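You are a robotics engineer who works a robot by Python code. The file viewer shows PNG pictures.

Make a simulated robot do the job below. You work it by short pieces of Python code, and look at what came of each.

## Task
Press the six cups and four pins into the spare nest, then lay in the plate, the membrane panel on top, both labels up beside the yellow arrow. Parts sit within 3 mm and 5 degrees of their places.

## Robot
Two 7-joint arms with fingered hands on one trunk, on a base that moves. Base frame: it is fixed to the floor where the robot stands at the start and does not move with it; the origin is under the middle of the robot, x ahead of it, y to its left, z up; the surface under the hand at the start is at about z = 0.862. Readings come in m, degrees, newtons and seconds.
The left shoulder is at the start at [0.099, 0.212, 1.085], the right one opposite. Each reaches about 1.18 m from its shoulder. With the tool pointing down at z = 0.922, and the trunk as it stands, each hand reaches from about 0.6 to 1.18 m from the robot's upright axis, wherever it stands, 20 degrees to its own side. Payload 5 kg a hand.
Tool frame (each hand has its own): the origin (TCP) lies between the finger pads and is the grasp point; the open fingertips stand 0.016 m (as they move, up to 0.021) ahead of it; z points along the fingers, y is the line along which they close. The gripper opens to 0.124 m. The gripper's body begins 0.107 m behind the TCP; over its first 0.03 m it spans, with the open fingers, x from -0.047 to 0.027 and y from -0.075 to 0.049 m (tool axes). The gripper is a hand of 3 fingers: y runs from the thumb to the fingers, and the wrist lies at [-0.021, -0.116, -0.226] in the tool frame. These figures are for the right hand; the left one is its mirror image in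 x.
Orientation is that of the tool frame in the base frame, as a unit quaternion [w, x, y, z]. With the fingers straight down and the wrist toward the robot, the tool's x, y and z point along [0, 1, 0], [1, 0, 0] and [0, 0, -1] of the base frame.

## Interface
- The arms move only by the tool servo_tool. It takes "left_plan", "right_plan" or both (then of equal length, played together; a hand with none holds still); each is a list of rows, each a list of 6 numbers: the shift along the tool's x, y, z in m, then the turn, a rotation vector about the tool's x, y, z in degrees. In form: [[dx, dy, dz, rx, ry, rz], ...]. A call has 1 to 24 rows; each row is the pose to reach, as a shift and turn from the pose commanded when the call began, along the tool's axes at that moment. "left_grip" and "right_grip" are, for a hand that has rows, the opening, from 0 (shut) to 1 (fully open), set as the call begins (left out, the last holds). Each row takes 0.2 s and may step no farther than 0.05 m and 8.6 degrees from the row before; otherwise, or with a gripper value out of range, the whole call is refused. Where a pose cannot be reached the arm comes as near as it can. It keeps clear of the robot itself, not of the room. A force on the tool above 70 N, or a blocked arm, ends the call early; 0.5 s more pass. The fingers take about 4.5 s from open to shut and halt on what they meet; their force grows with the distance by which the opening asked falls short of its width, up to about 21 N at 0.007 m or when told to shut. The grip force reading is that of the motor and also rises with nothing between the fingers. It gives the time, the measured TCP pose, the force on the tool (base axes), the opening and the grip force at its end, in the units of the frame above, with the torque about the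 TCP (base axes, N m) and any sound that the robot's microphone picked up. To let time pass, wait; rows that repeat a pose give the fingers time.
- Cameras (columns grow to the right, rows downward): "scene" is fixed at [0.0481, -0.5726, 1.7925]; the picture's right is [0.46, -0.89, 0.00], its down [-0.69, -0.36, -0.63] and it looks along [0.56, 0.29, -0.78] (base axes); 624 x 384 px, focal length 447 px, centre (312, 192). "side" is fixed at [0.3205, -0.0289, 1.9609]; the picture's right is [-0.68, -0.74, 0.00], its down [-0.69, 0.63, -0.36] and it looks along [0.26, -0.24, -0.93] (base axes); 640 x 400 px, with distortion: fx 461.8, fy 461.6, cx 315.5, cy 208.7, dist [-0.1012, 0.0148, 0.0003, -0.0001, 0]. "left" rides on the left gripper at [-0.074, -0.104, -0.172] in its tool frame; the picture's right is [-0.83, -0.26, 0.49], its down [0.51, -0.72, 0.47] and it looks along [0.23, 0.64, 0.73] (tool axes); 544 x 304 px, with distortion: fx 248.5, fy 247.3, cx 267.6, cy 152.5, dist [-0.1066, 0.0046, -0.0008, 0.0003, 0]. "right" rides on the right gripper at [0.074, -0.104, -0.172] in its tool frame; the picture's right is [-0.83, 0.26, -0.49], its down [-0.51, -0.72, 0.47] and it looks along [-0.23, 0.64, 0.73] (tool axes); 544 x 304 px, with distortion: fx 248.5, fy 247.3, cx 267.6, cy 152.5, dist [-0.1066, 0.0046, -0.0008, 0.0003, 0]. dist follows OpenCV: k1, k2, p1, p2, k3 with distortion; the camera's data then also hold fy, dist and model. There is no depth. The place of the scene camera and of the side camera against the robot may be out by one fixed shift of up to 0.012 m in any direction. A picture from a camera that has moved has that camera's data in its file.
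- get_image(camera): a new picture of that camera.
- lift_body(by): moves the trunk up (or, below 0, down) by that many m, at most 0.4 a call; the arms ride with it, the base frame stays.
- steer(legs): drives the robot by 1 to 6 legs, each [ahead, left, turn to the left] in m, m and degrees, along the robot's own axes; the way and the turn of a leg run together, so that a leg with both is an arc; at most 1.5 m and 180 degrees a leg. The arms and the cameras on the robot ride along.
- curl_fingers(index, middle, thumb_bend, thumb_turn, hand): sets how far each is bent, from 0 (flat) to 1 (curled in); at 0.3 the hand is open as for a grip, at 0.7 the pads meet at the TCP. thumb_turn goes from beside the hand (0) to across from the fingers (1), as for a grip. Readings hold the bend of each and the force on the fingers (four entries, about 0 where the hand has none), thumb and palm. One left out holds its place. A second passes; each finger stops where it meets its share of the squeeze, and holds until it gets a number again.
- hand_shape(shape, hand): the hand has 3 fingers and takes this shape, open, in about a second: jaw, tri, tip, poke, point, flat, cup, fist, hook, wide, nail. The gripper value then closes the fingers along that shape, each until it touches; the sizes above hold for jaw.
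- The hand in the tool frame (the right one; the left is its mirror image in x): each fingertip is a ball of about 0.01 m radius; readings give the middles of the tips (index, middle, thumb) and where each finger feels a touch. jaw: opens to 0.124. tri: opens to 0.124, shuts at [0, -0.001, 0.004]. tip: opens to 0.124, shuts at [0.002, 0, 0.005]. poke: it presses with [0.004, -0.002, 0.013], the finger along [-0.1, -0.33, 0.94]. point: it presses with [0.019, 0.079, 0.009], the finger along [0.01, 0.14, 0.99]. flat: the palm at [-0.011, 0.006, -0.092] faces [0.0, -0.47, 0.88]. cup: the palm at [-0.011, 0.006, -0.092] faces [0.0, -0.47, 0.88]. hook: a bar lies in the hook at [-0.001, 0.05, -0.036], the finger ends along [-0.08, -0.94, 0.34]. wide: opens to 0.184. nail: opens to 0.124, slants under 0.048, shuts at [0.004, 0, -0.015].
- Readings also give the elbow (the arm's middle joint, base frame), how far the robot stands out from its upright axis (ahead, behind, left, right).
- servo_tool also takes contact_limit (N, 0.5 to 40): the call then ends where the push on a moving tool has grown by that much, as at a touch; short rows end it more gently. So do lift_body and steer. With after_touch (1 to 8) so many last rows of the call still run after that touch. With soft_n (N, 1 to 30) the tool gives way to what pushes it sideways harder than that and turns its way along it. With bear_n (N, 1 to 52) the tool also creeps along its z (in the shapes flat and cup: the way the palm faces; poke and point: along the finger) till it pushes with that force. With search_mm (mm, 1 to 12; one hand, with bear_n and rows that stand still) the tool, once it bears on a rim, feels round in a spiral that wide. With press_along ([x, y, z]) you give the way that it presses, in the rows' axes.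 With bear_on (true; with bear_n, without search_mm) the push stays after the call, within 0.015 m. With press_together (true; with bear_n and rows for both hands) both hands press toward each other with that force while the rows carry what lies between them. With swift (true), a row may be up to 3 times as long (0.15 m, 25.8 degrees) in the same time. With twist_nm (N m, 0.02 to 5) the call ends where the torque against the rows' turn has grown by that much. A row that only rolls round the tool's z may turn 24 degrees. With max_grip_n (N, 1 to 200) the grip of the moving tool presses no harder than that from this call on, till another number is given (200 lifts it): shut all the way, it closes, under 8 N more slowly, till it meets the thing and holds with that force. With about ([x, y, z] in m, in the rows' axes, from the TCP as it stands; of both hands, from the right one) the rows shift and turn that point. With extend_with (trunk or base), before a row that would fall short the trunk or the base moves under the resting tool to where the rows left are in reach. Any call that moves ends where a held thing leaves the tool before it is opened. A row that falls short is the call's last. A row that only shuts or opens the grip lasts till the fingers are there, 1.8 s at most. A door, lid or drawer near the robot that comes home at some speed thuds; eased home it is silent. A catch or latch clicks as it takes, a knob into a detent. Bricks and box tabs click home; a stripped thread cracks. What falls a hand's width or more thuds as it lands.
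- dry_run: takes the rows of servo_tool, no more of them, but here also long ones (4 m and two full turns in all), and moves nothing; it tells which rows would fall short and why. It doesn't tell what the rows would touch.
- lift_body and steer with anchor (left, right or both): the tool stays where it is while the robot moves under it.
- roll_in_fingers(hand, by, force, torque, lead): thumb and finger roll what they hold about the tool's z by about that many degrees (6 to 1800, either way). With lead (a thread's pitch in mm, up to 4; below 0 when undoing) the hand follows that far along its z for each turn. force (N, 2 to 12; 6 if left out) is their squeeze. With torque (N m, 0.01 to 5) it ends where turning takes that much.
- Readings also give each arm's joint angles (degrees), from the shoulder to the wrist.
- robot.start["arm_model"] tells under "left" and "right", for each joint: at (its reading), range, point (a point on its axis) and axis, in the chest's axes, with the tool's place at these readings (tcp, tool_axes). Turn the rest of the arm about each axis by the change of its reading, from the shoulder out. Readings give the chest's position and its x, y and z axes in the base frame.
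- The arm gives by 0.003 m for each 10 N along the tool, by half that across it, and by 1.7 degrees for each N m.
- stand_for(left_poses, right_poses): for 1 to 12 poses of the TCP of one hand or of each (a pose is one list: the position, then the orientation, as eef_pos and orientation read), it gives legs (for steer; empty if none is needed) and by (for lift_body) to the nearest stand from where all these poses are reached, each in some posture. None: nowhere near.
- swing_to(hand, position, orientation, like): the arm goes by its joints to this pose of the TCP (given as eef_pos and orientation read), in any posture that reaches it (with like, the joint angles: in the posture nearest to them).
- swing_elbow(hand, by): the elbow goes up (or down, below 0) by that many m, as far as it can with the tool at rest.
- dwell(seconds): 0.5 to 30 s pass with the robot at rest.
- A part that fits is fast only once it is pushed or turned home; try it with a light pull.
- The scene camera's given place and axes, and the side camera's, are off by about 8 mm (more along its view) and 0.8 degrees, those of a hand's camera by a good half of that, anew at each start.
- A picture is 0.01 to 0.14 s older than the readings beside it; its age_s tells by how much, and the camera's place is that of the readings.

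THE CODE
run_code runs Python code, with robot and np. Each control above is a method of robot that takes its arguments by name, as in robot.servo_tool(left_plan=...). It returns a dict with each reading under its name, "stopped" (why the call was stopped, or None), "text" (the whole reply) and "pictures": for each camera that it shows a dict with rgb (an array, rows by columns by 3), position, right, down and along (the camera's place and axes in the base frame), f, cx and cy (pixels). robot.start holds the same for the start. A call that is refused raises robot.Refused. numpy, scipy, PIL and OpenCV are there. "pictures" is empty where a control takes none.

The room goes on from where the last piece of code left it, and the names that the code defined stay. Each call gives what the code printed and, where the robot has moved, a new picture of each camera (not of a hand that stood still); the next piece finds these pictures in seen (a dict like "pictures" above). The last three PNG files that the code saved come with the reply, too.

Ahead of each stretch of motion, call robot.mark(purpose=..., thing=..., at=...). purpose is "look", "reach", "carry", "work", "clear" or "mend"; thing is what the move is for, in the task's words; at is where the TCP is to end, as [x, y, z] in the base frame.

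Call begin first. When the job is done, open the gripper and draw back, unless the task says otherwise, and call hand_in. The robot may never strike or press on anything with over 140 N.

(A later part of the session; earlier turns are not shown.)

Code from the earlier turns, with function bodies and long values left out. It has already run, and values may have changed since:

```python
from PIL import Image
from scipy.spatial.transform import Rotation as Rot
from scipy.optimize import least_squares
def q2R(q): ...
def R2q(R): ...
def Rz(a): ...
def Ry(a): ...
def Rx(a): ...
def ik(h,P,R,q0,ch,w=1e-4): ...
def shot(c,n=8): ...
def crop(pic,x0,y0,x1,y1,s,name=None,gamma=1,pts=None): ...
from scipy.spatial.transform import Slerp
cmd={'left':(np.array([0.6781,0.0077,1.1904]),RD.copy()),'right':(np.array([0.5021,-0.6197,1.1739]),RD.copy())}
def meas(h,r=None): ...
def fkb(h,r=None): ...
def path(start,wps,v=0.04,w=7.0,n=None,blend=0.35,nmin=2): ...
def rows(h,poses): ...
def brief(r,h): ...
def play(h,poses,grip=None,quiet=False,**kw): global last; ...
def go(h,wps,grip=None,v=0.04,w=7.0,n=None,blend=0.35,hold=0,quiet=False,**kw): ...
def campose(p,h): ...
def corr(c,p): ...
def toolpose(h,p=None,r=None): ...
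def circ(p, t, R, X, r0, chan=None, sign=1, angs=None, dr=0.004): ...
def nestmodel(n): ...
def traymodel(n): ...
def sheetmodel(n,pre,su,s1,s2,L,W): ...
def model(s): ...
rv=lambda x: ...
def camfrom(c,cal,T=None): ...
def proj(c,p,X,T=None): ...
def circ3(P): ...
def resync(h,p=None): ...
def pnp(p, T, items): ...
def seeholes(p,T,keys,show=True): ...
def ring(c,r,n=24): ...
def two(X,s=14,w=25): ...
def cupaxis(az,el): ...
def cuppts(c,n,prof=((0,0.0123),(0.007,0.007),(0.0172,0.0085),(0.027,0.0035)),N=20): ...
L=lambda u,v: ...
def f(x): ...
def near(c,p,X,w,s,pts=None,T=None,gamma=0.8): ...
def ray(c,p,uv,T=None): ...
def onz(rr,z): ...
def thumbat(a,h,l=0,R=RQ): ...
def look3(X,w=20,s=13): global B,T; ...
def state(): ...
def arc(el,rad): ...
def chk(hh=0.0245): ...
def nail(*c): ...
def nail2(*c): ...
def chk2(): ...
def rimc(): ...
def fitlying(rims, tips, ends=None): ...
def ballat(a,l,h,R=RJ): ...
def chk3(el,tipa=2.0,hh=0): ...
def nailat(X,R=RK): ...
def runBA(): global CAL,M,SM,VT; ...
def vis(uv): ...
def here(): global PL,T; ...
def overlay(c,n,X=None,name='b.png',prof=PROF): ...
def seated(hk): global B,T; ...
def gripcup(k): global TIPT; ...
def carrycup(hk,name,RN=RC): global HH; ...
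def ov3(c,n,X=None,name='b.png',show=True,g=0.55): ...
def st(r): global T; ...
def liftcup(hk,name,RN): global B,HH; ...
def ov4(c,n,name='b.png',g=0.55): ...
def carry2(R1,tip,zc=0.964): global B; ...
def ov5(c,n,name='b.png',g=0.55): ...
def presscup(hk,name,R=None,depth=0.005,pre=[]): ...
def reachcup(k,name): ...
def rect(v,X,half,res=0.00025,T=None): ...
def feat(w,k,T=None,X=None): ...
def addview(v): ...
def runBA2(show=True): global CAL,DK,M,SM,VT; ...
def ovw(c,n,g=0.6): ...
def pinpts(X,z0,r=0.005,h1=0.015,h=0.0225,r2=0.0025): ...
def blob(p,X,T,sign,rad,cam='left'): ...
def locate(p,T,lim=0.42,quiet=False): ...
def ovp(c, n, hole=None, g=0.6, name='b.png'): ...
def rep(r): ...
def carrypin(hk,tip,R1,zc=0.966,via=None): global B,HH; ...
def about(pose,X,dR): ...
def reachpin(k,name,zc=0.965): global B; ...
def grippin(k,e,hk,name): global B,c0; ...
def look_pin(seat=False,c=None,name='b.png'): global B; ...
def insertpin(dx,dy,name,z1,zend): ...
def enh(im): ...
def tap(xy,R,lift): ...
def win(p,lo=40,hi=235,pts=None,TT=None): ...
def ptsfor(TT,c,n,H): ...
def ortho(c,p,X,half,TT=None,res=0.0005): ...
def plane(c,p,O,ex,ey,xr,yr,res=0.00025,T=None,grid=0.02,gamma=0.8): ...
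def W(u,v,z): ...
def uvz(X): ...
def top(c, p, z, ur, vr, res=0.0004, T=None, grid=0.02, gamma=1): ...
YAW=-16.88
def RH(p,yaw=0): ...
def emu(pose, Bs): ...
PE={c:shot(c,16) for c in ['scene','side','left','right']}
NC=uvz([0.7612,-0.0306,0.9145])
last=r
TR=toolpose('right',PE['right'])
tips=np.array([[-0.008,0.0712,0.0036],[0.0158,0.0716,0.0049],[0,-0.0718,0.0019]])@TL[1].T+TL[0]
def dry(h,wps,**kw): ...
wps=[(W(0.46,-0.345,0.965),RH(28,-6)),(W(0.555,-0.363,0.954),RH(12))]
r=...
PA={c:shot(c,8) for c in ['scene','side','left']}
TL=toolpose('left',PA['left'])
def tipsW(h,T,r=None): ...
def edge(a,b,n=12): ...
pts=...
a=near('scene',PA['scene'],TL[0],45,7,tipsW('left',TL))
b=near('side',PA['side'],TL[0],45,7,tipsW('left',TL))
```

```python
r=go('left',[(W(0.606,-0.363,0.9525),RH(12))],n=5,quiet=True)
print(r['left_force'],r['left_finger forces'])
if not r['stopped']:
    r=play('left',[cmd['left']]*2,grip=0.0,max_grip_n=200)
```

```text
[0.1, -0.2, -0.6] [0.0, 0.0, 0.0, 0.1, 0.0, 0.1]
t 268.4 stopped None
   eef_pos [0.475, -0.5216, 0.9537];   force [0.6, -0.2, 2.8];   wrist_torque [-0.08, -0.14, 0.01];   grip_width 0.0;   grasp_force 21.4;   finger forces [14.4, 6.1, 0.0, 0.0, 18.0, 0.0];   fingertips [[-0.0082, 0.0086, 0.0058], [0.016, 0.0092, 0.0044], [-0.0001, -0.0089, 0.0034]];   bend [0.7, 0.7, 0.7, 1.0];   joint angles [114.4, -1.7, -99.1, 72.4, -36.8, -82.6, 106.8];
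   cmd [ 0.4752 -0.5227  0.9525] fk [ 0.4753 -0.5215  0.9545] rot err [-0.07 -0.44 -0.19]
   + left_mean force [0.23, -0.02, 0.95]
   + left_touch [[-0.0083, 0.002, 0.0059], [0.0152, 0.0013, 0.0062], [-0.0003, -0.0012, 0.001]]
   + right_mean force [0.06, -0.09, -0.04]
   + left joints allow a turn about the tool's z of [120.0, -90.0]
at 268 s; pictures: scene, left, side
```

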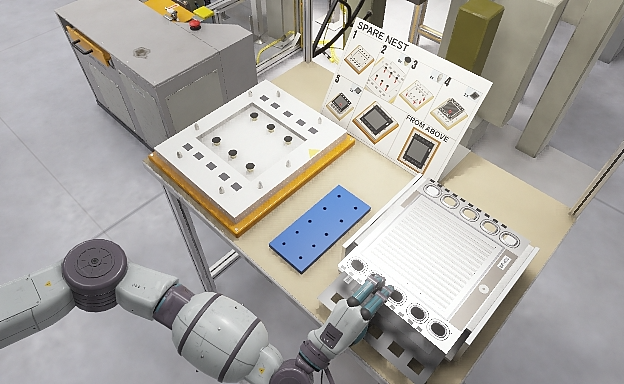

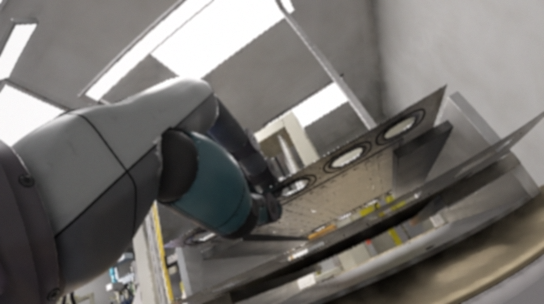

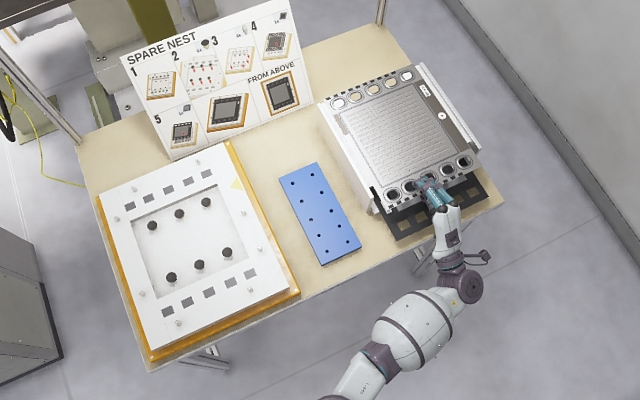

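```python
robot.mark(purpose='carry',thing='plate',at=[float(x) for x in W(0.588,0.215,0.945)])
wps=[(W(0.594,-0.363,1.03),RH(-14))]
if dry('left',wps,n=9):
    r=go('left',wps,n=9,hold=3)
    print(uvz(r['left_wrist_torque']))
```

```text
9 every row is in reach
t 270.9 stopped None
   eef_pos [0.464, -0.5199, 1.0292];   force [0.1, 0.4, -1.5];   wrist_torque [0.13, 0.21, 0.0];   grip_width 0.0;   grasp_force 21.2;   finger forces [14.1, 8.4, 0.1, 0.0, 23.9, 0.0];   fingertips [[-0.0088, 0.0084, 0.0049], [0.0166, 0.0102, 0.006], [-0.0001, -0.008, 0.0019]];   bend [0.7, 0.69, 0.7, 1.0];   joint angles [108.8, -4.0, -92.4, 62.8, -68.8, -83.5, 112.7];
   cmd [ 0.4637 -0.5192  1.03  ] fk [ 0.4634 -0.5195  1.0307] rot err [-0.14  0.14 -0.23]
   + left_mean force [0.36, -0.1, -1.71]
   + left_touch [[-0.0077, 0.0025, 0.0022], [0.0175, 0.0044, 0.0034], [0.0003, -0.0009, 0.0047]]
   + right_mean force [0.16, 0.13, -0.31]
   + left joints allow a turn about the tool's z of [160.0, -80.0]
[0.0638 0.2386 0.    ]
at 271 s; pictures: scene, left, side
```

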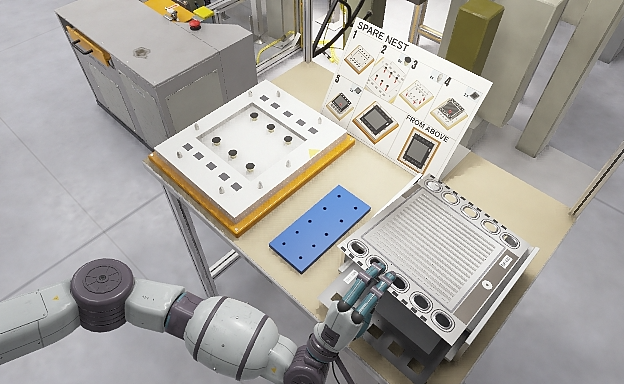

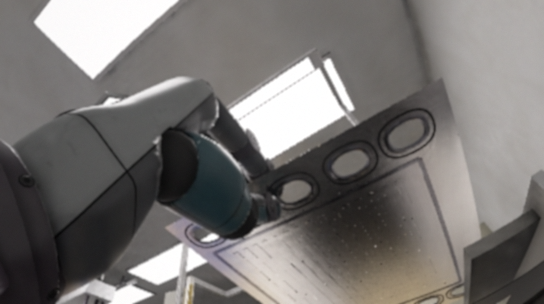

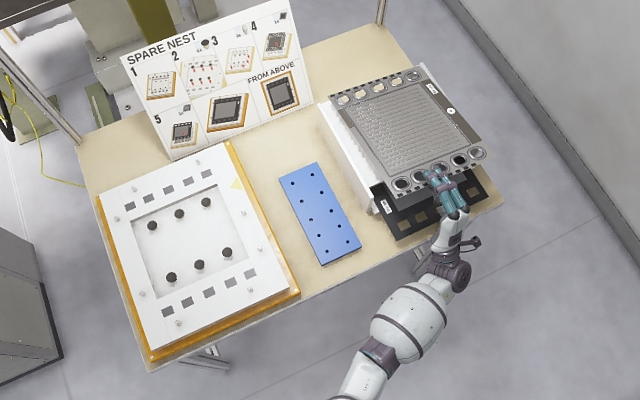

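```python
from scipy.ndimage import map_coordinates,gaussian_filter
HU,HV=0.1693,0.1345
HOLES=np.array([[s*0.1409,0.0025+v,0] for s in(-1,1) for v in (0.1011,0.0528,0,-0.0528,-0.1011)])
def contour(kind):
    P=[];N=[]
    for u in np.linspace(-HU+.006,HU-.006,34):
        for s in(-1,1):P.append([u,s*HV,0]);N.append([0,s,0])
    for v in np.linspace(-HV+.006,HV-.006,28):
        for s in(-1,1):P.append([s*HU,v,0]);N.append([s,0,0])
    for c in HOLES:
        if kind=='m':
            for a in np.arange(12)*np.pi/6:
                n=np.array([np.cos(a),np.sin(a),0]);P.append(c+n*0.0108+[0,0.003*np.sign(round(n[1],3)),0]);N.append(n)
        else:
            for s in(-1,1):
                for v in(-.008,0,.008):P.append(c+[s*.0108,v,0]);N.append([s,0,0])
                for u in(-.005,0,.005):P.append(c+[u,s*.0138,0]);N.append([0,s,0])
    return np.array(P,float),np.array(N,float)
def upd(S,x): return S[0]+x[:3],rv(x[3:6])@S[1]
def fitpts(S,items,pics,Ts={}):
    def f(x):
        s=upd(S,x);return np.concatenate([proj(c,pics[c],s[0]+s[1]@X,Ts.get(c))[0]-uv for c,X,uv in items])
    s=least_squares(f,np.zeros(6),loss='soft_l1');return upd(S,s.x),s.fun
def show(S):
    Rl=Rz(YAW).T@S[1];y,p,r_=Rot.from_matrix(Rl).as_euler('ZYX',degrees=True)
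    print('centre',uvz(S[0]).round(4),'yaw %.2f pitchdown %.2f roll(left up) %.2f'%(y,p,r_))
    print('  corners NL NR FL FR',uvz(S[0]+np.array([[-HU,HV,0],[-HU,-HV,0],[HU,HV,0],[HU,-HV,0]])@S[1].T).round(4).tolist())
def track(S,kind,pics,Ts={},cams_=('scene','side'),rng=(2.5,1.8,1.3,1.3),quiet=False):
    P,N=contour(kind);Tn=np.cross([0,0,1],N)
    G={c:gaussian_filter(pics[c]['f32'],(0.5,0.5,0)) for c in cams_}
    for rg in rng:
        obs=[]
        for c in cams_:
            X=S[0]+P@S[1].T;uv=proj(c,pics[c],X,Ts.get(c));t=proj(c,pics[c],X+0.0005*Tn@S[1].T,Ts.get(c))-uv
            tc,Rc=camfrom(c,CAL[c],Ts.get(c));Xc=(X-tc)@Rc
            n=np.c_[-t[:,1],t[:,0]];n/=np.linalg.norm(n,axis=1)[:,None]
            k=np.arange(-rg*(1.6 if c in('left','right') else 1)-.5,rg*(1.6 if c in('left','right') else 1)+.51,0.1);Q=uv[:,None]+k[None,:,None]*n[:,None]
            I=np.stack([map_coordinates(G[c][...,j],[Q[...,1],Q[...,0]],order=3,mode='nearest') for j in range(3)],-1)
            g=np.linalg.norm(I[:,10:]-I[:,:-10],axis=-1);kk=k[5:-5];j=g.argmax(1);H_,W_=G[c].shape[:2]
            ok=(j>0)&(j<len(kk)-1)&(g.max(1)>(10 if c in('left','right') else 22))&(uv[:,0]>4)&(uv[:,1]>4)&(uv[:,0]<W_-4)&(uv[:,1]<H_-4)&(Xc[:,2]>0.02)&(np.linalg.norm(Xc[:,:2],axis=1)<1.6*Xc[:,2])
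            obs.append((c,P[ok],n[ok],(uv+kk[j][:,None]*n)[ok]))
        def f(x):
            s=upd(S,x);return np.concatenate([((proj(c,pics[c],s[0]+p@s[1].T,Ts.get(c))-q)*n).sum(1)/(0.6 if c in('left','right') else 0.25) for c,p,n,q in obs])
        s=least_squares(f,np.zeros(6),loss='cauchy');S=upd(S,s.x)
    if not quiet: print([(o[0],len(o[1])) for o in obs],'med',np.median(np.abs(s.fun)).round(2));show(S)
    return S
def overlay(S,kind,pics,Ts={},cams_=('scene','side'),size=760,gamma=0.8):
    P,N=contour(kind);out=[]
    for c in cams_:
        uv=proj(c,pics[c],S[0]+P@S[1].T,Ts.get(c));H_,W_=pics[c]['rgb'].shape[:2]
        x0,y0=np.clip(uv.min(0)-14,0,None).astype(int);x1,y1=np.minimum(uv.max(0)+14,[W_,H_]).astype(int);s=size/max(x1-x0,y1-y0)
        im=crop(pics[c],x0,y0,x1,y1,s,None,gamma,uv);o=np.zeros((size+2,size+2,3),np.uint8);o[:im.shape[0],:im.shape[1]]=im;out.append(o)
    return np.hstack(out)
print('in rack');Sm0=track((np.array([0.6123,-0.5909,0.9522]),Rz(-16.86)),'m',PE);Sq0=track((np.array([0.5492,-0.5738,0.8942]),Rz(180-16.95)),'q',PE)
PA={c:shot(c,8) for c in ['scene','side','left']};TL=toolpose('left',PA['left'])
it=[('side',HOLES[i],uv) for i,uv in zip([0,1,3,4,5,6,7,8,9],[(401,184),(420,176),(460,161),(478,154),(345,103),(361,97),(379,90),(396,83),(412,77)])]
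it+=[('scene',HOLES[i],uv) for i,uv in enumerate([(357,247),(377,264),(398,282),(420,301),(442,321),(434,187),(452,199),(471,212),(492,227),(511,240)])]
S,res=fitpts(Sm0,it,PA);print(np.abs(res).max())
S=track(S,'m',PA);Sl=track(S,'m',PA,{'left':TL},('left',))
Image.fromarray(overlay(S,'m',PA)).save('a.png');Image.fromarray(overlay(S,'m',PA,{'left':TL},('left',),1200)).save('b.png')
def inhand(S,T): return T[1].T@(S[0]-T[0]),T[1].T@S[1]
print('TCP',uvz(TL[0]),'TCP in sheet',S[1].T@(TL[0]-S[0]))
```

```text
in rack
[('scene', 211), ('side', 201)] med 0.82
centre [ 0.7574 -0.3893  0.9518] yaw -0.06 pitchdown 0.12 roll(left up) -0.02
  corners NL NR FL FR [[0.5884, -0.2544, 0.9521], [0.5878, -0.5234, 0.9522], [0.927, -0.2552, 0.9514], [0.9264, -0.5242, 0.9515]]
[('scene', 146), ('side', 149)] med 0.87
centre [ 0.6924 -0.3883  0.8933] yaw -179.22 pitchdown 0.05 roll(left up) -1.62
  corners NL NR FL FR [[0.8633, -0.5207, 0.8896], [0.86, -0.2518, 0.8972], [0.5248, -0.5248, 0.8893], [0.5215, -0.2559, 0.8969]]
3.011136234107923
[('scene', 205), ('side', 204)] med 0.81
centre [ 0.7421 -0.3917  1.0031] yaw -0.47 pitchdown 10.07 roll(left up) 4.02
  corners NL NR FL FR [[0.5784, -0.256, 1.042], [0.5725, -0.5243, 1.0234], [0.9117, -0.2592, 0.9827], [0.9059, -0.5275, 0.9642]]
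[('left', 108)] med 0.44
centre [ 0.7401 -0.3918  1.0041] yaw -0.46 pitchdown 9.99 roll(left up) 3.86
  corners NL NR FL FR [[0.5762, -0.256, 1.0424], [0.5706, -0.5244, 1.0245], [0.9097, -0.2591, 0.9836], [0.904, -0.5275, 0.9658]]
TCP [ 0.5941 -0.3631  1.0302] TCP in sheet [-0.1508  0.0272 -0.0012]
at 271 s; pictures: a.png, b.png
```

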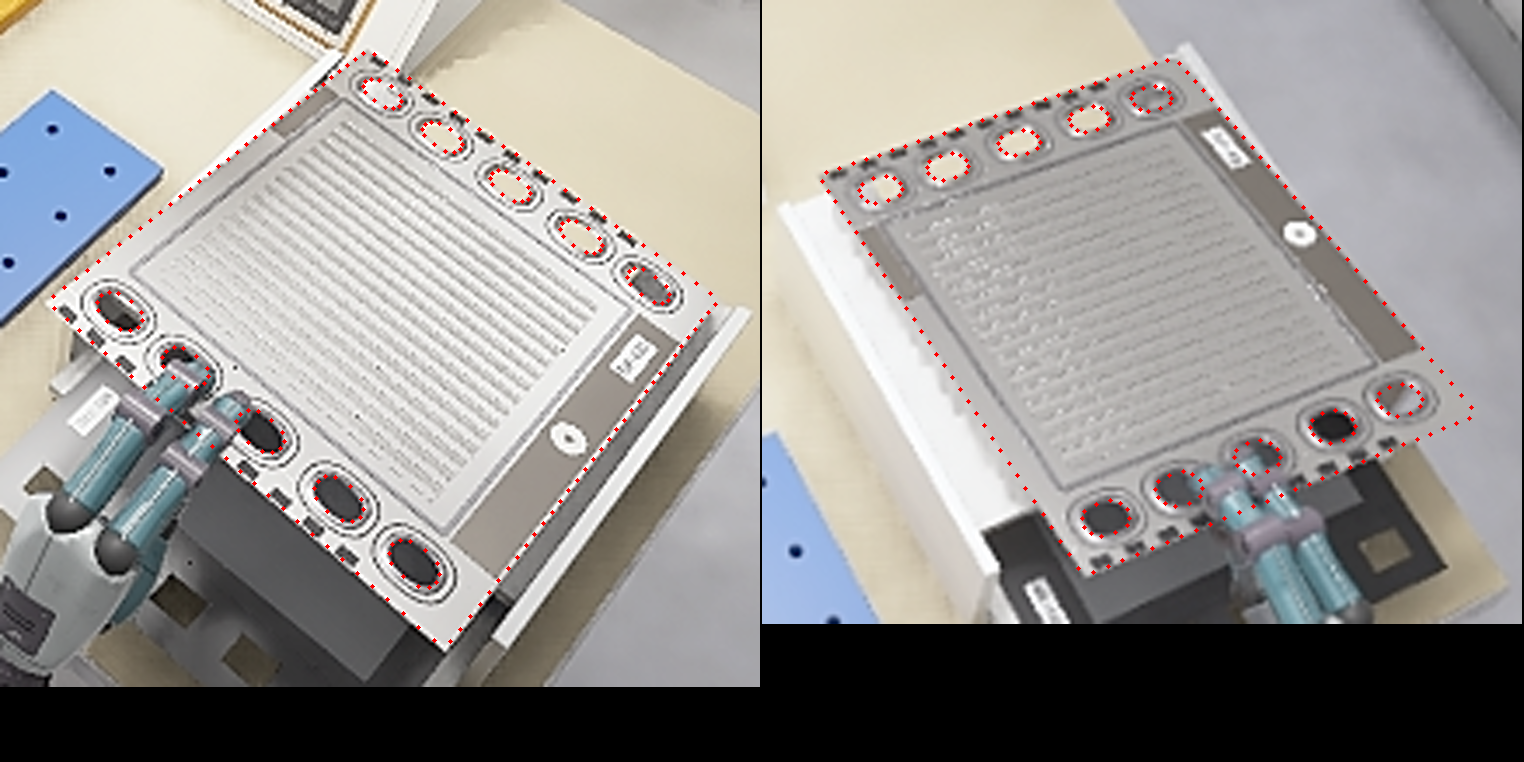

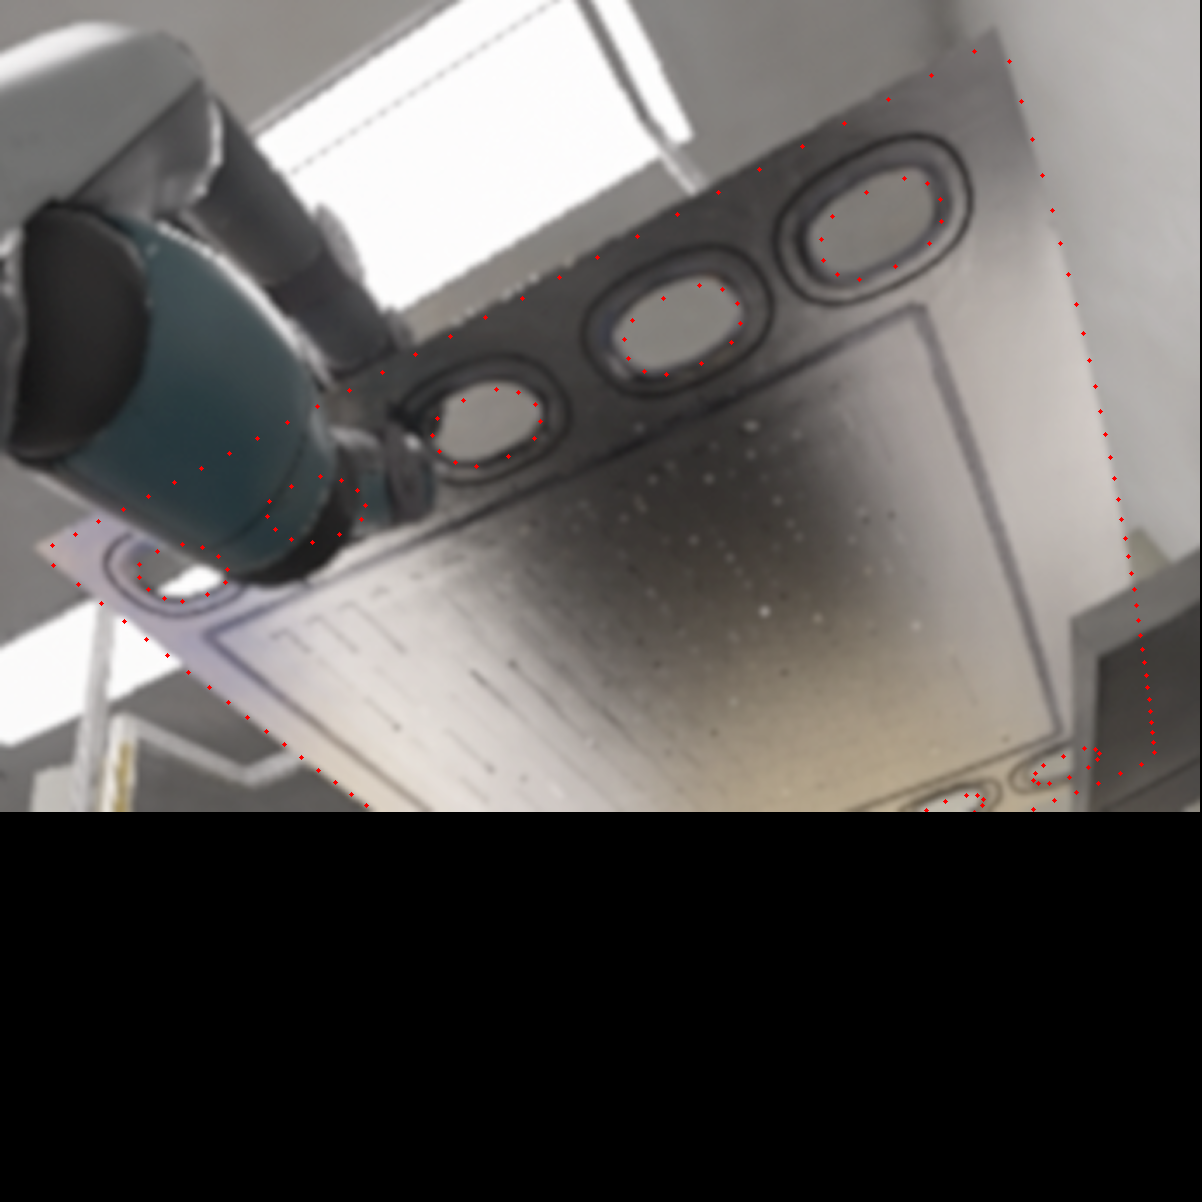

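```python
NV=NC[1]-0.0005;NZ=0.9145
def sheetpose(phi,du=0,dz=0,dv=0):   # far edge at its place + (du,dv,dz), pitched down by phi
    R=Rz(-16.90)@Ry(phi);F=np.array([0.7612,-0.0306,NZ+0.001])+Rz(-16.90)@np.array([HU+du,-0.0005+dv,dz])
    return F-R@np.array([HU,0,0]),R
def tool4(S,G): R=S[1]@G[1].T;return S[0]-R@G[0],R
G=inhand(S,TL)
T1=tool4(sheetpose(16,-0.004,0.035),G);print(uvz(T1[0]),Rot.from_matrix(RH(0).T@T1[1]).as_rotvec(degrees=True))
Ta=tool4(sheetpose(11,0,0),G)
wps=[(W(0.585,-0.335,1.075),Ta[1]),(W(0.585,0.16,1.075),tool4(sheetpose(15),G)[1]),T1]
if dry('left',wps,n=24,blend=0.8):
    r=go('left',wps,n=24,blend=0.8)
    PA={c:shot(c,8) for c in ['scene','side','left']};TL=toolpose('left',PA['left'])
    Sp=(TL[0]+TL[1]@G[0],TL[1]@G[1]);show(Sp)
    S=track(Sp,'m',PA);Sl=track(Sp,'m',PA,{'left':TL},('left',))
    Image.fromarray(overlay(S,'m',PA)).save('a.png');print('target');show(sheetpose(16,-0.004,0.035));print(uvz(r['left_elbow']))
```

```text
[0.5949 0.2176 1.0376] [-7.8669  1.6105 -3.8833]
24 every row is in reach
t 276.3 stopped None
   eef_pos [0.6323, 0.036, 1.039];   force [0.2, -0.1, -1.3];   wrist_torque [0.13, 0.23, -0.01];   grip_width 0.0;   grasp_force 20.6;   finger forces [14.0, 10.0, 0.0, 0.0, 25.4, 0.0];   fingertips [[-0.0088, 0.0084, 0.0049], [0.0164, 0.0103, 0.0042], [-0.0006, -0.0078, 0.003]];   bend [0.7, 0.7, 0.7, 1.0];   joint angles [108.4, 55.1, -88.8, 96.9, -67.7, -71.6, 135.3];
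   cmd [0.6324 0.0364 1.0376] fk [0.6316 0.0361 1.0392] rot err [-0.02  0.21 -0.08]
   + left_touch [[-0.0085, 0.0021, 0.0024], [0.0178, 0.003, 0.0018], [-0.0001, -0.0026, 0.0053]]
   + left joints allow a turn about the tool's z of [100.0, -220.0]
centre [0.7399 0.1897 0.9976] yaw -0.04 pitchdown 16.16 roll(left up) -0.10
  corners NL NR FL FR [[0.5775, 0.3245, 1.0445], [0.5771, 0.0555, 1.045], [0.9027, 0.3238, 0.9503], [0.9023, 0.0548, 0.9507]]
[('scene', 220), ('side', 212)] med 0.83
centre [0.7404 0.1932 1.0002] yaw 1.24 pitchdown 15.36 roll(left up) -2.18
  corners NL NR FL FR [[0.5731, 0.3242, 1.0402], [0.5813, 0.0555, 1.05], [0.8996, 0.3308, 0.9505], [0.9077, 0.0621, 0.9603]]
[('left', 91)] med 0.71
centre [0.7355 0.1892 0.9958] yaw -0.01 pitchdown 16.38 roll(left up) -1.26
  corners NL NR FL FR [[0.5724, 0.3239, 1.0407], [0.5737, 0.055, 1.0464], [0.8973, 0.3234, 0.9452], [0.8985, 0.0545, 0.9509]]
target
centre [0.7401 0.1902 0.9972] yaw -0.02 pitchdown 16.00 roll(left up) -0.00
  corners NL NR FL FR [[0.5776, 0.325, 1.0438], [0.5771, 0.056, 1.0438], [0.9031, 0.3244, 0.9505], [0.9026, 0.0554, 0.9505]]
[0.0452 0.4893 0.9942]
at 276 s; pictures: scene, left, side, a.png
```

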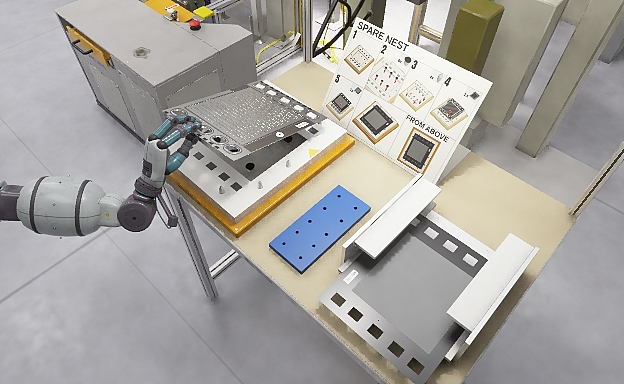

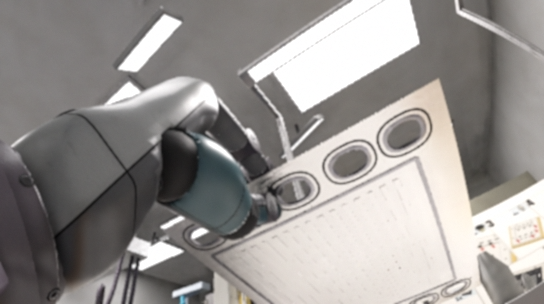

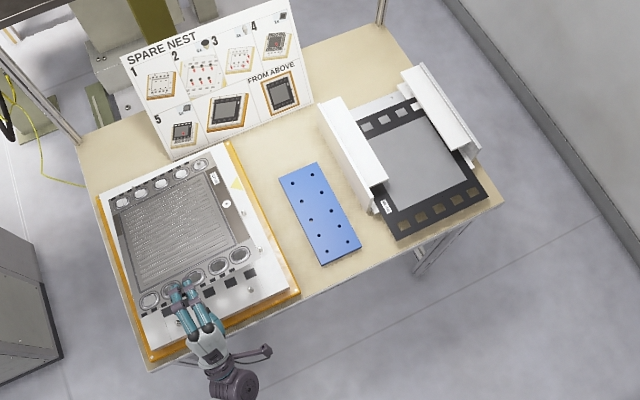

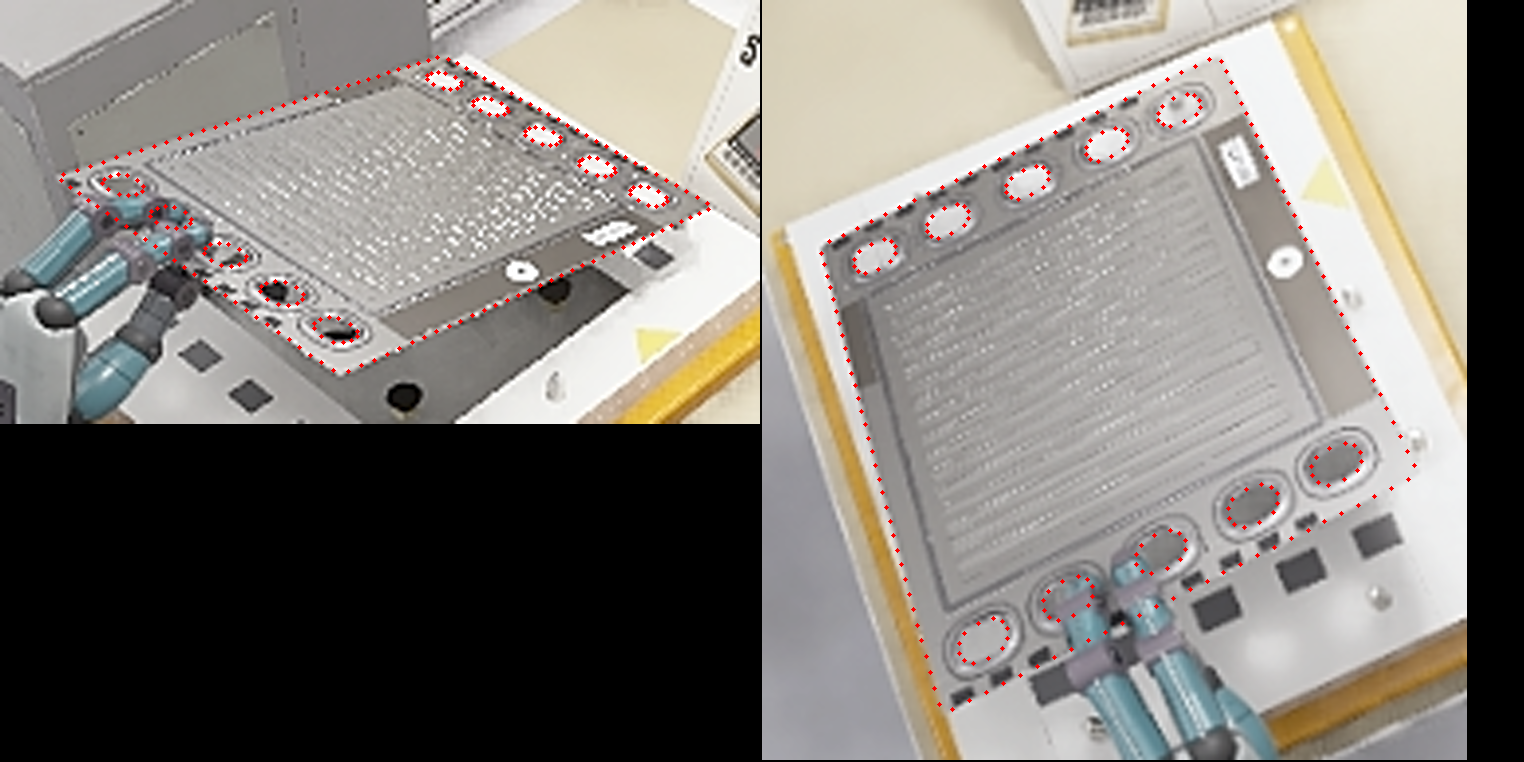

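```python
Sl=track(S,'m',PA,{'left':TL},('left',))
def look(kind,Sp,h='left',img='a.png'):
    global PA,TL
    PA={c:shot(c,8) for c in ['scene','side',h]};TL=toolpose(h,PA[h])
    S=track(Sp,kind,PA,quiet=True);S=track(S,kind,PA,rng=(1.5,1.3))
    Image.fromarray(overlay(S,kind,PA)).save(img)
    print('  TCP',uvz(TL[0]).round(4),'TCP in sheet',(S[1].T@(TL[0]-S[0])).round(4),'tips in sheet',((tipsW(h,TL)-S[0])@S[1]).round(4).tolist())
    return S
G=inhand(S,cmd['left'])
T1=tool4(sheetpose(15.8,-0.004,0.026),G);T2=tool4(sheetpose(16,-0.003,0.001),G)
print(uvz(T2[0]),Rot.from_matrix(RH(0).T@T2[1]).as_rotvec(degrees=True))
r=go('left',[T1,T2],n=7)
S=look('m',sheetpose(16,-0.003,0.001));print('target');show(sheetpose(16,-0.003,0.001))
```

```text
[('left', 108)] med 0.63
centre [0.7384 0.1922 1.0004] yaw 1.12 pitchdown 15.80 roll(left up) -2.36
  corners NL NR FL FR [[0.5716, 0.3235, 1.0412], [0.5795, 0.0549, 1.0518], [0.8974, 0.3295, 0.949], [0.9053, 0.0608, 0.9596]]
[0.5969 0.2179 1.0031] [-7.1671 -0.3537 -1.9096]
t 278.1 stopped None
   eef_pos [0.634, 0.0356, 1.0032];   force [0.6, 0.3, -1.9];   wrist_torque [0.1, 0.15, 0.0];   grip_width 0.0;   grasp_force 21.1;   finger forces [13.9, 9.7, 0.0, 0.1, 24.9, 0.0];   fingertips [[-0.0088, 0.0084, 0.0049], [0.0164, 0.0103, 0.0042], [-0.0006, -0.0078, 0.003]];   bend [0.7, 0.7, 0.7, 1.0];   joint angles [107.1, 54.9, -90.8, 94.4, -71.6, -71.1, 139.1];
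   cmd [0.6344 0.0361 1.0031] fk [0.6333 0.0366 1.0029] rot err [-0.1   0.   -0.01]
   + left_touch [[-0.0085, 0.0021, 0.0028], [0.0169, 0.0029, 0.0019], [-0.0001, -0.0016, 0.0066]]
   + left joints allow a turn about the tool's z of [270.0, -230.0]
[('scene', 222), ('side', 214)] med 1.06
centre [0.7403 0.1901 0.9624] yaw -0.23 pitchdown 16.10 roll(left up) 0.01
  corners NL NR FL FR [[0.5783, 0.3255, 1.0093], [0.5769, 0.0565, 1.0093], [0.9037, 0.3237, 0.9155], [0.9022, 0.0547, 0.9154]]
  TCP [0.5966 0.2181 1.003 ] TCP in sheet [-0.1494  0.0273 -0.0008] tips in sheet [[-0.1483, 0.0188, 0.0091], [-0.1494, 0.044, 0.0098], [-0.1436, 0.0264, -0.0068]]
target
centre [0.7411 0.1902 0.9632] yaw -0.02 pitchdown 16.00 roll(left up) -0.00
  corners NL NR FL FR [[0.5786, 0.325, 1.0098], [0.5781, 0.056, 1.0098], [0.9041, 0.3244, 0.9165], [0.9036, 0.0554, 0.9165]]
at 278 s; pictures: scene, left, side, a.png
```

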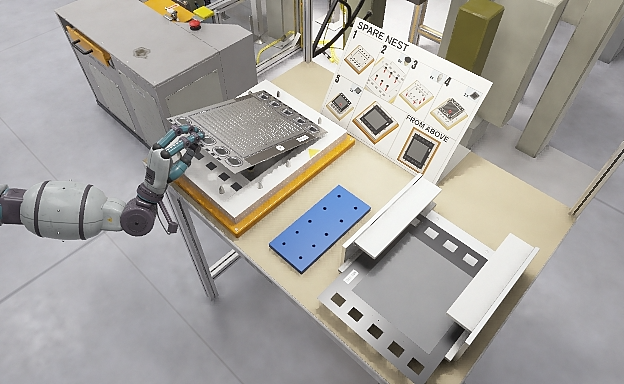

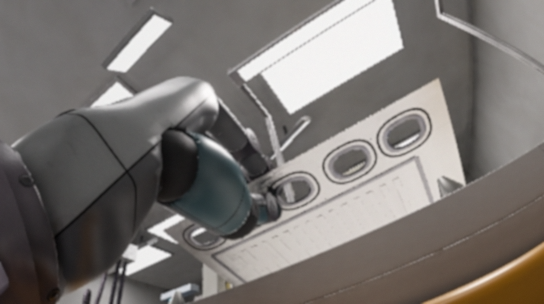

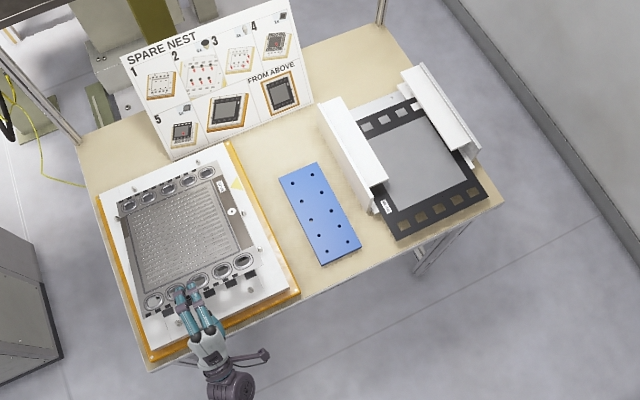

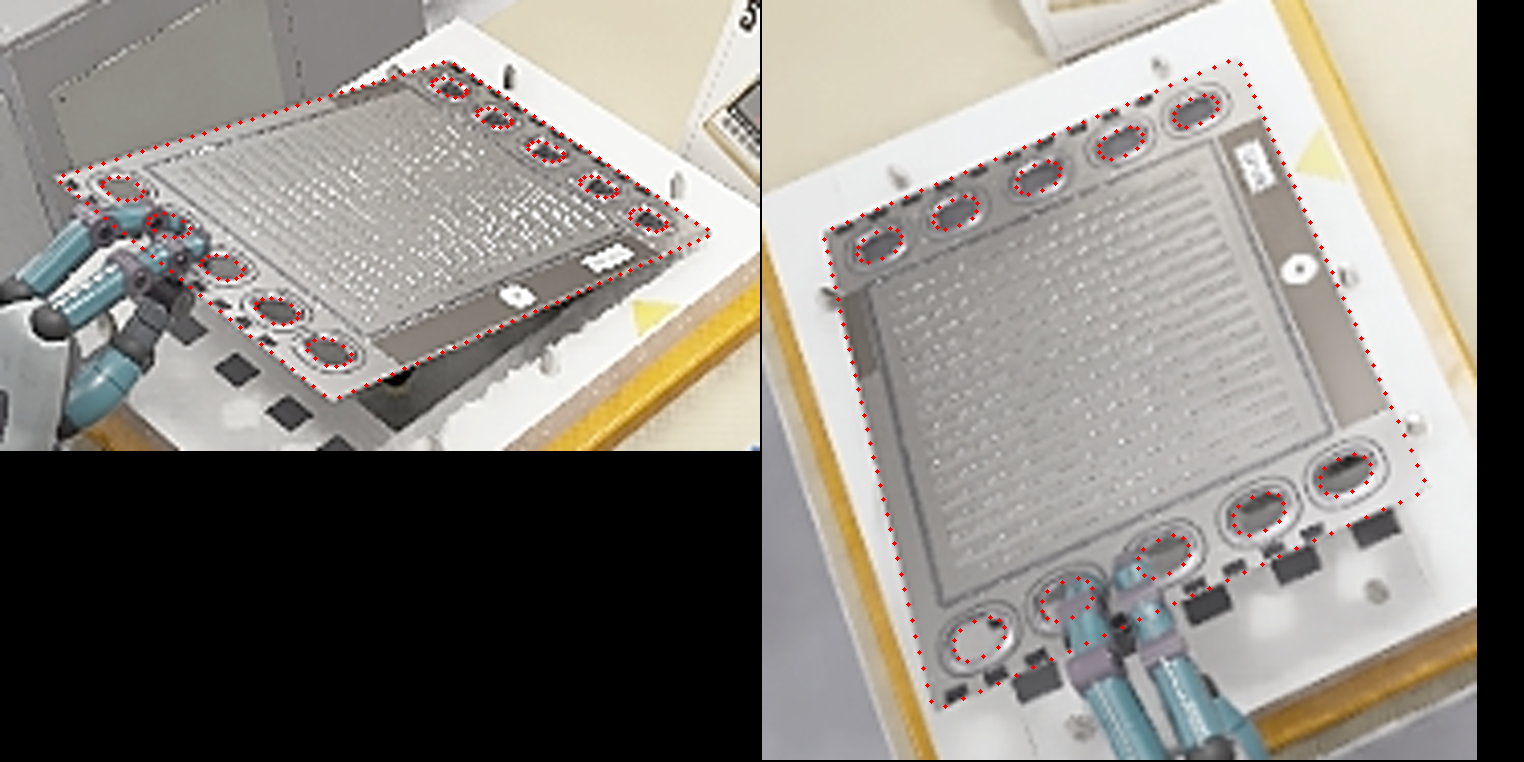

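```python
ims=[plane('scene',PA['scene'],TL[0]+x*TL[1][:,0],TL[1][:,2],-TL[1][:,1],(-0.12,0.04),(-0.06,0.09),res=0.00022,gamma=0.6,grid=0.01) for x in(0,-0.011)]
Image.fromarray(np.hstack(ims)).save('a.png')
ims=[plane('left',PA['left'],TL[0]+x*TL[1][:,0],TL[1][:,2],-TL[1][:,1],(-0.12,0.04),(-0.06,0.09),res=0.00022,gamma=0.5,grid=0.01,T=TL) for x in(0,-0.011)]
Image.fromarray(np.hstack(ims)).save('b.png')
```

```text
at 278 s; pictures: a.png, b.png
```

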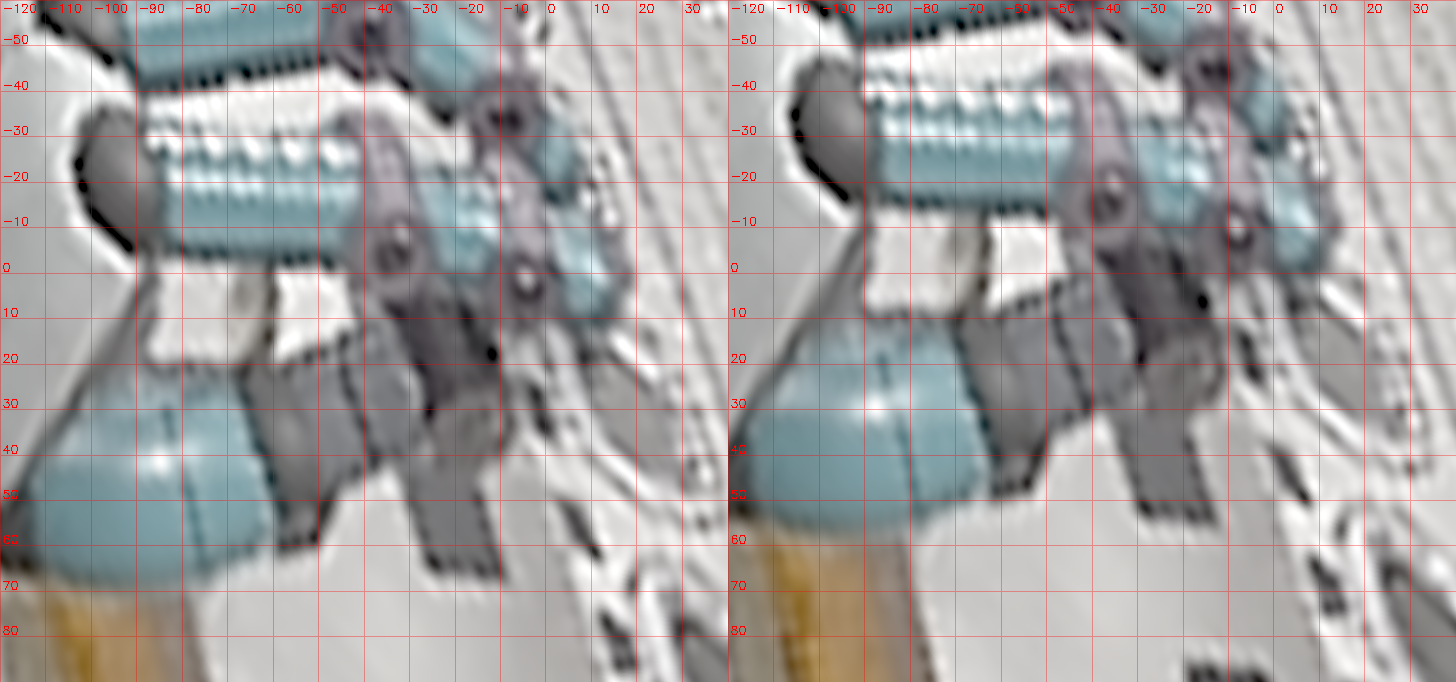

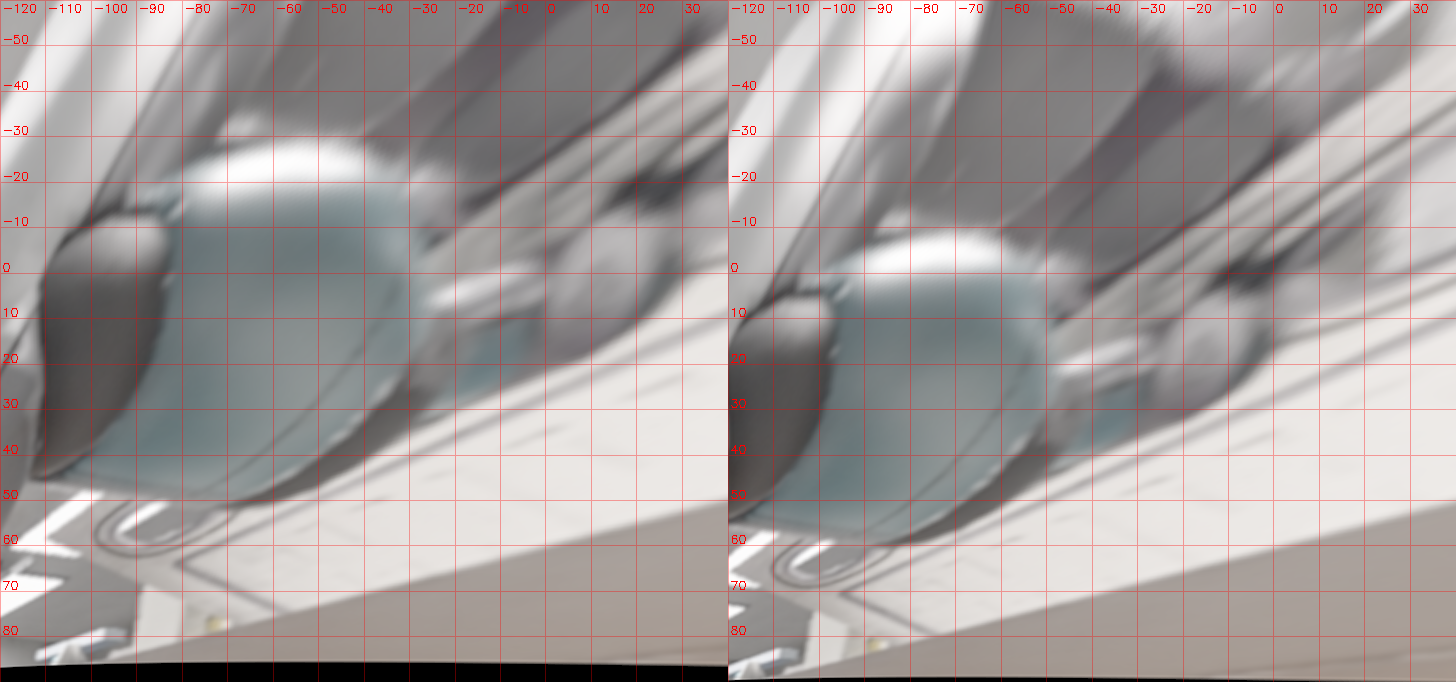

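```python
PT=np.array([0,0.0007,0.0038])
def lowerpath(h,S,T,phi0,phi1,p1,du0,du1,n,off):
    PSH=S[1].T@(T[0]+T[1]@PT-S[0]);sl=Slerp([0,1],Rot.from_matrix([cmd[h][1],RH(p1)]))
    k=np.arange(1,n+1);vel=np.minimum(1,np.minimum(k,n+1-k)/2.5);out=[]
    for s in np.cumsum(vel)/vel.sum():
        s=min(s,1);Ss=sheetpose(phi0+(phi1-phi0)*s,du0+(du1-du0)*s);R=sl(s).as_matrix()
        out.append((Ss[0]+Ss[1]@PSH-R@PT+off,R))
    return out
ps=lowerpath('left',S,TL,16.1,5,35,-0.004,0.0003,10,np.array([0.0003,0,0]))
print([uvz(p[0]).round(4).tolist() for p in ps])
t=robot.dry_run(left_plan=rows('left',ps))['text'];print(t)
if 'every row' in t:
    r=play('left',ps);S=look('m',sheetpose(5));print('target');show(sheetpose(5))
```

```text
[[0.5961, 0.2178, 1.0004], [0.5949, 0.2178, 0.9951], [0.5936, 0.2179, 0.9883], [0.5925, 0.2179, 0.9816], [0.5916, 0.2179, 0.9748], [0.5908, 0.2179, 0.968], [0.5903, 0.2179, 0.9611], [0.59, 0.2179, 0.9542], [0.5898, 0.2179, 0.9487], [0.5898, 0.2179, 0.9459]]
every row is in reach
left fingertips at the last pose, as now bent (base frame): [[0.633, 0.028, 0.95], [0.641, 0.051, 0.952], [0.625, 0.039, 0.938]]
t 280.4 stopped None
   eef_pos [0.6271, 0.0377, 0.9483];   force [-0.1, 0.8, 2.6];   wrist_torque [-0.08, -1.08, 0.06];   grip_width 0.0014;   grasp_force 21.0;   finger forces [17.7, 16.2, 0.1, 0.0, 30.8, 0.0];   fingertips [[-0.0078, 0.0074, 0.0052], [0.0161, 0.0088, 0.0029], [-0.0013, -0.0141, 0.0042]];   bend [0.7, 0.71, 0.69, 1.0];   joint angles [118.9, 62.3, -94.4, 107.7, -21.2, -48.0, 106.6];
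   cmd [0.6276 0.0381 0.9459] fk [0.6269 0.0372 0.9485] rot err [-0.62 -2.33  0.14]
   + left_touch [[-0.0079, 0.0016, 0.0076], [0.0219, 0.0038, 0.0132], [-0.0005, -0.0141, -0.0161]]
   + left joints allow a turn about the tool's z of [310.0, -140.0]
[('scene', 204), ('side', 203)] med 1.08
centre [0.7383 0.1907 0.9297] yaw 0.31 pitchdown 5.24 roll(left up) 0.19
  corners NL NR FL FR [[0.5693, 0.3246, 0.9456], [0.5703, 0.0556, 0.9447], [0.9064, 0.3259, 0.9147], [0.9074, 0.0569, 0.9138]]
  TCP [0.5897 0.2168 0.948 ] TCP in sheet [-0.1496  0.0267  0.0046] tips in sheet [[-0.1416, 0.0189, 0.0088], [-0.143, 0.0428, 0.011], [-0.1524, 0.0254, -0.0099]]
target
centre [0.7382 0.1902 0.9303] yaw -0.02 pitchdown 5.00 roll(left up) 0.00
  corners NL NR FL FR [[0.5698, 0.325, 0.945], [0.5693, 0.056, 0.945], [0.9071, 0.3244, 0.9155], [0.9066, 0.0554, 0.9155]]
at 280 s; pictures: scene, left, side, a.png
```

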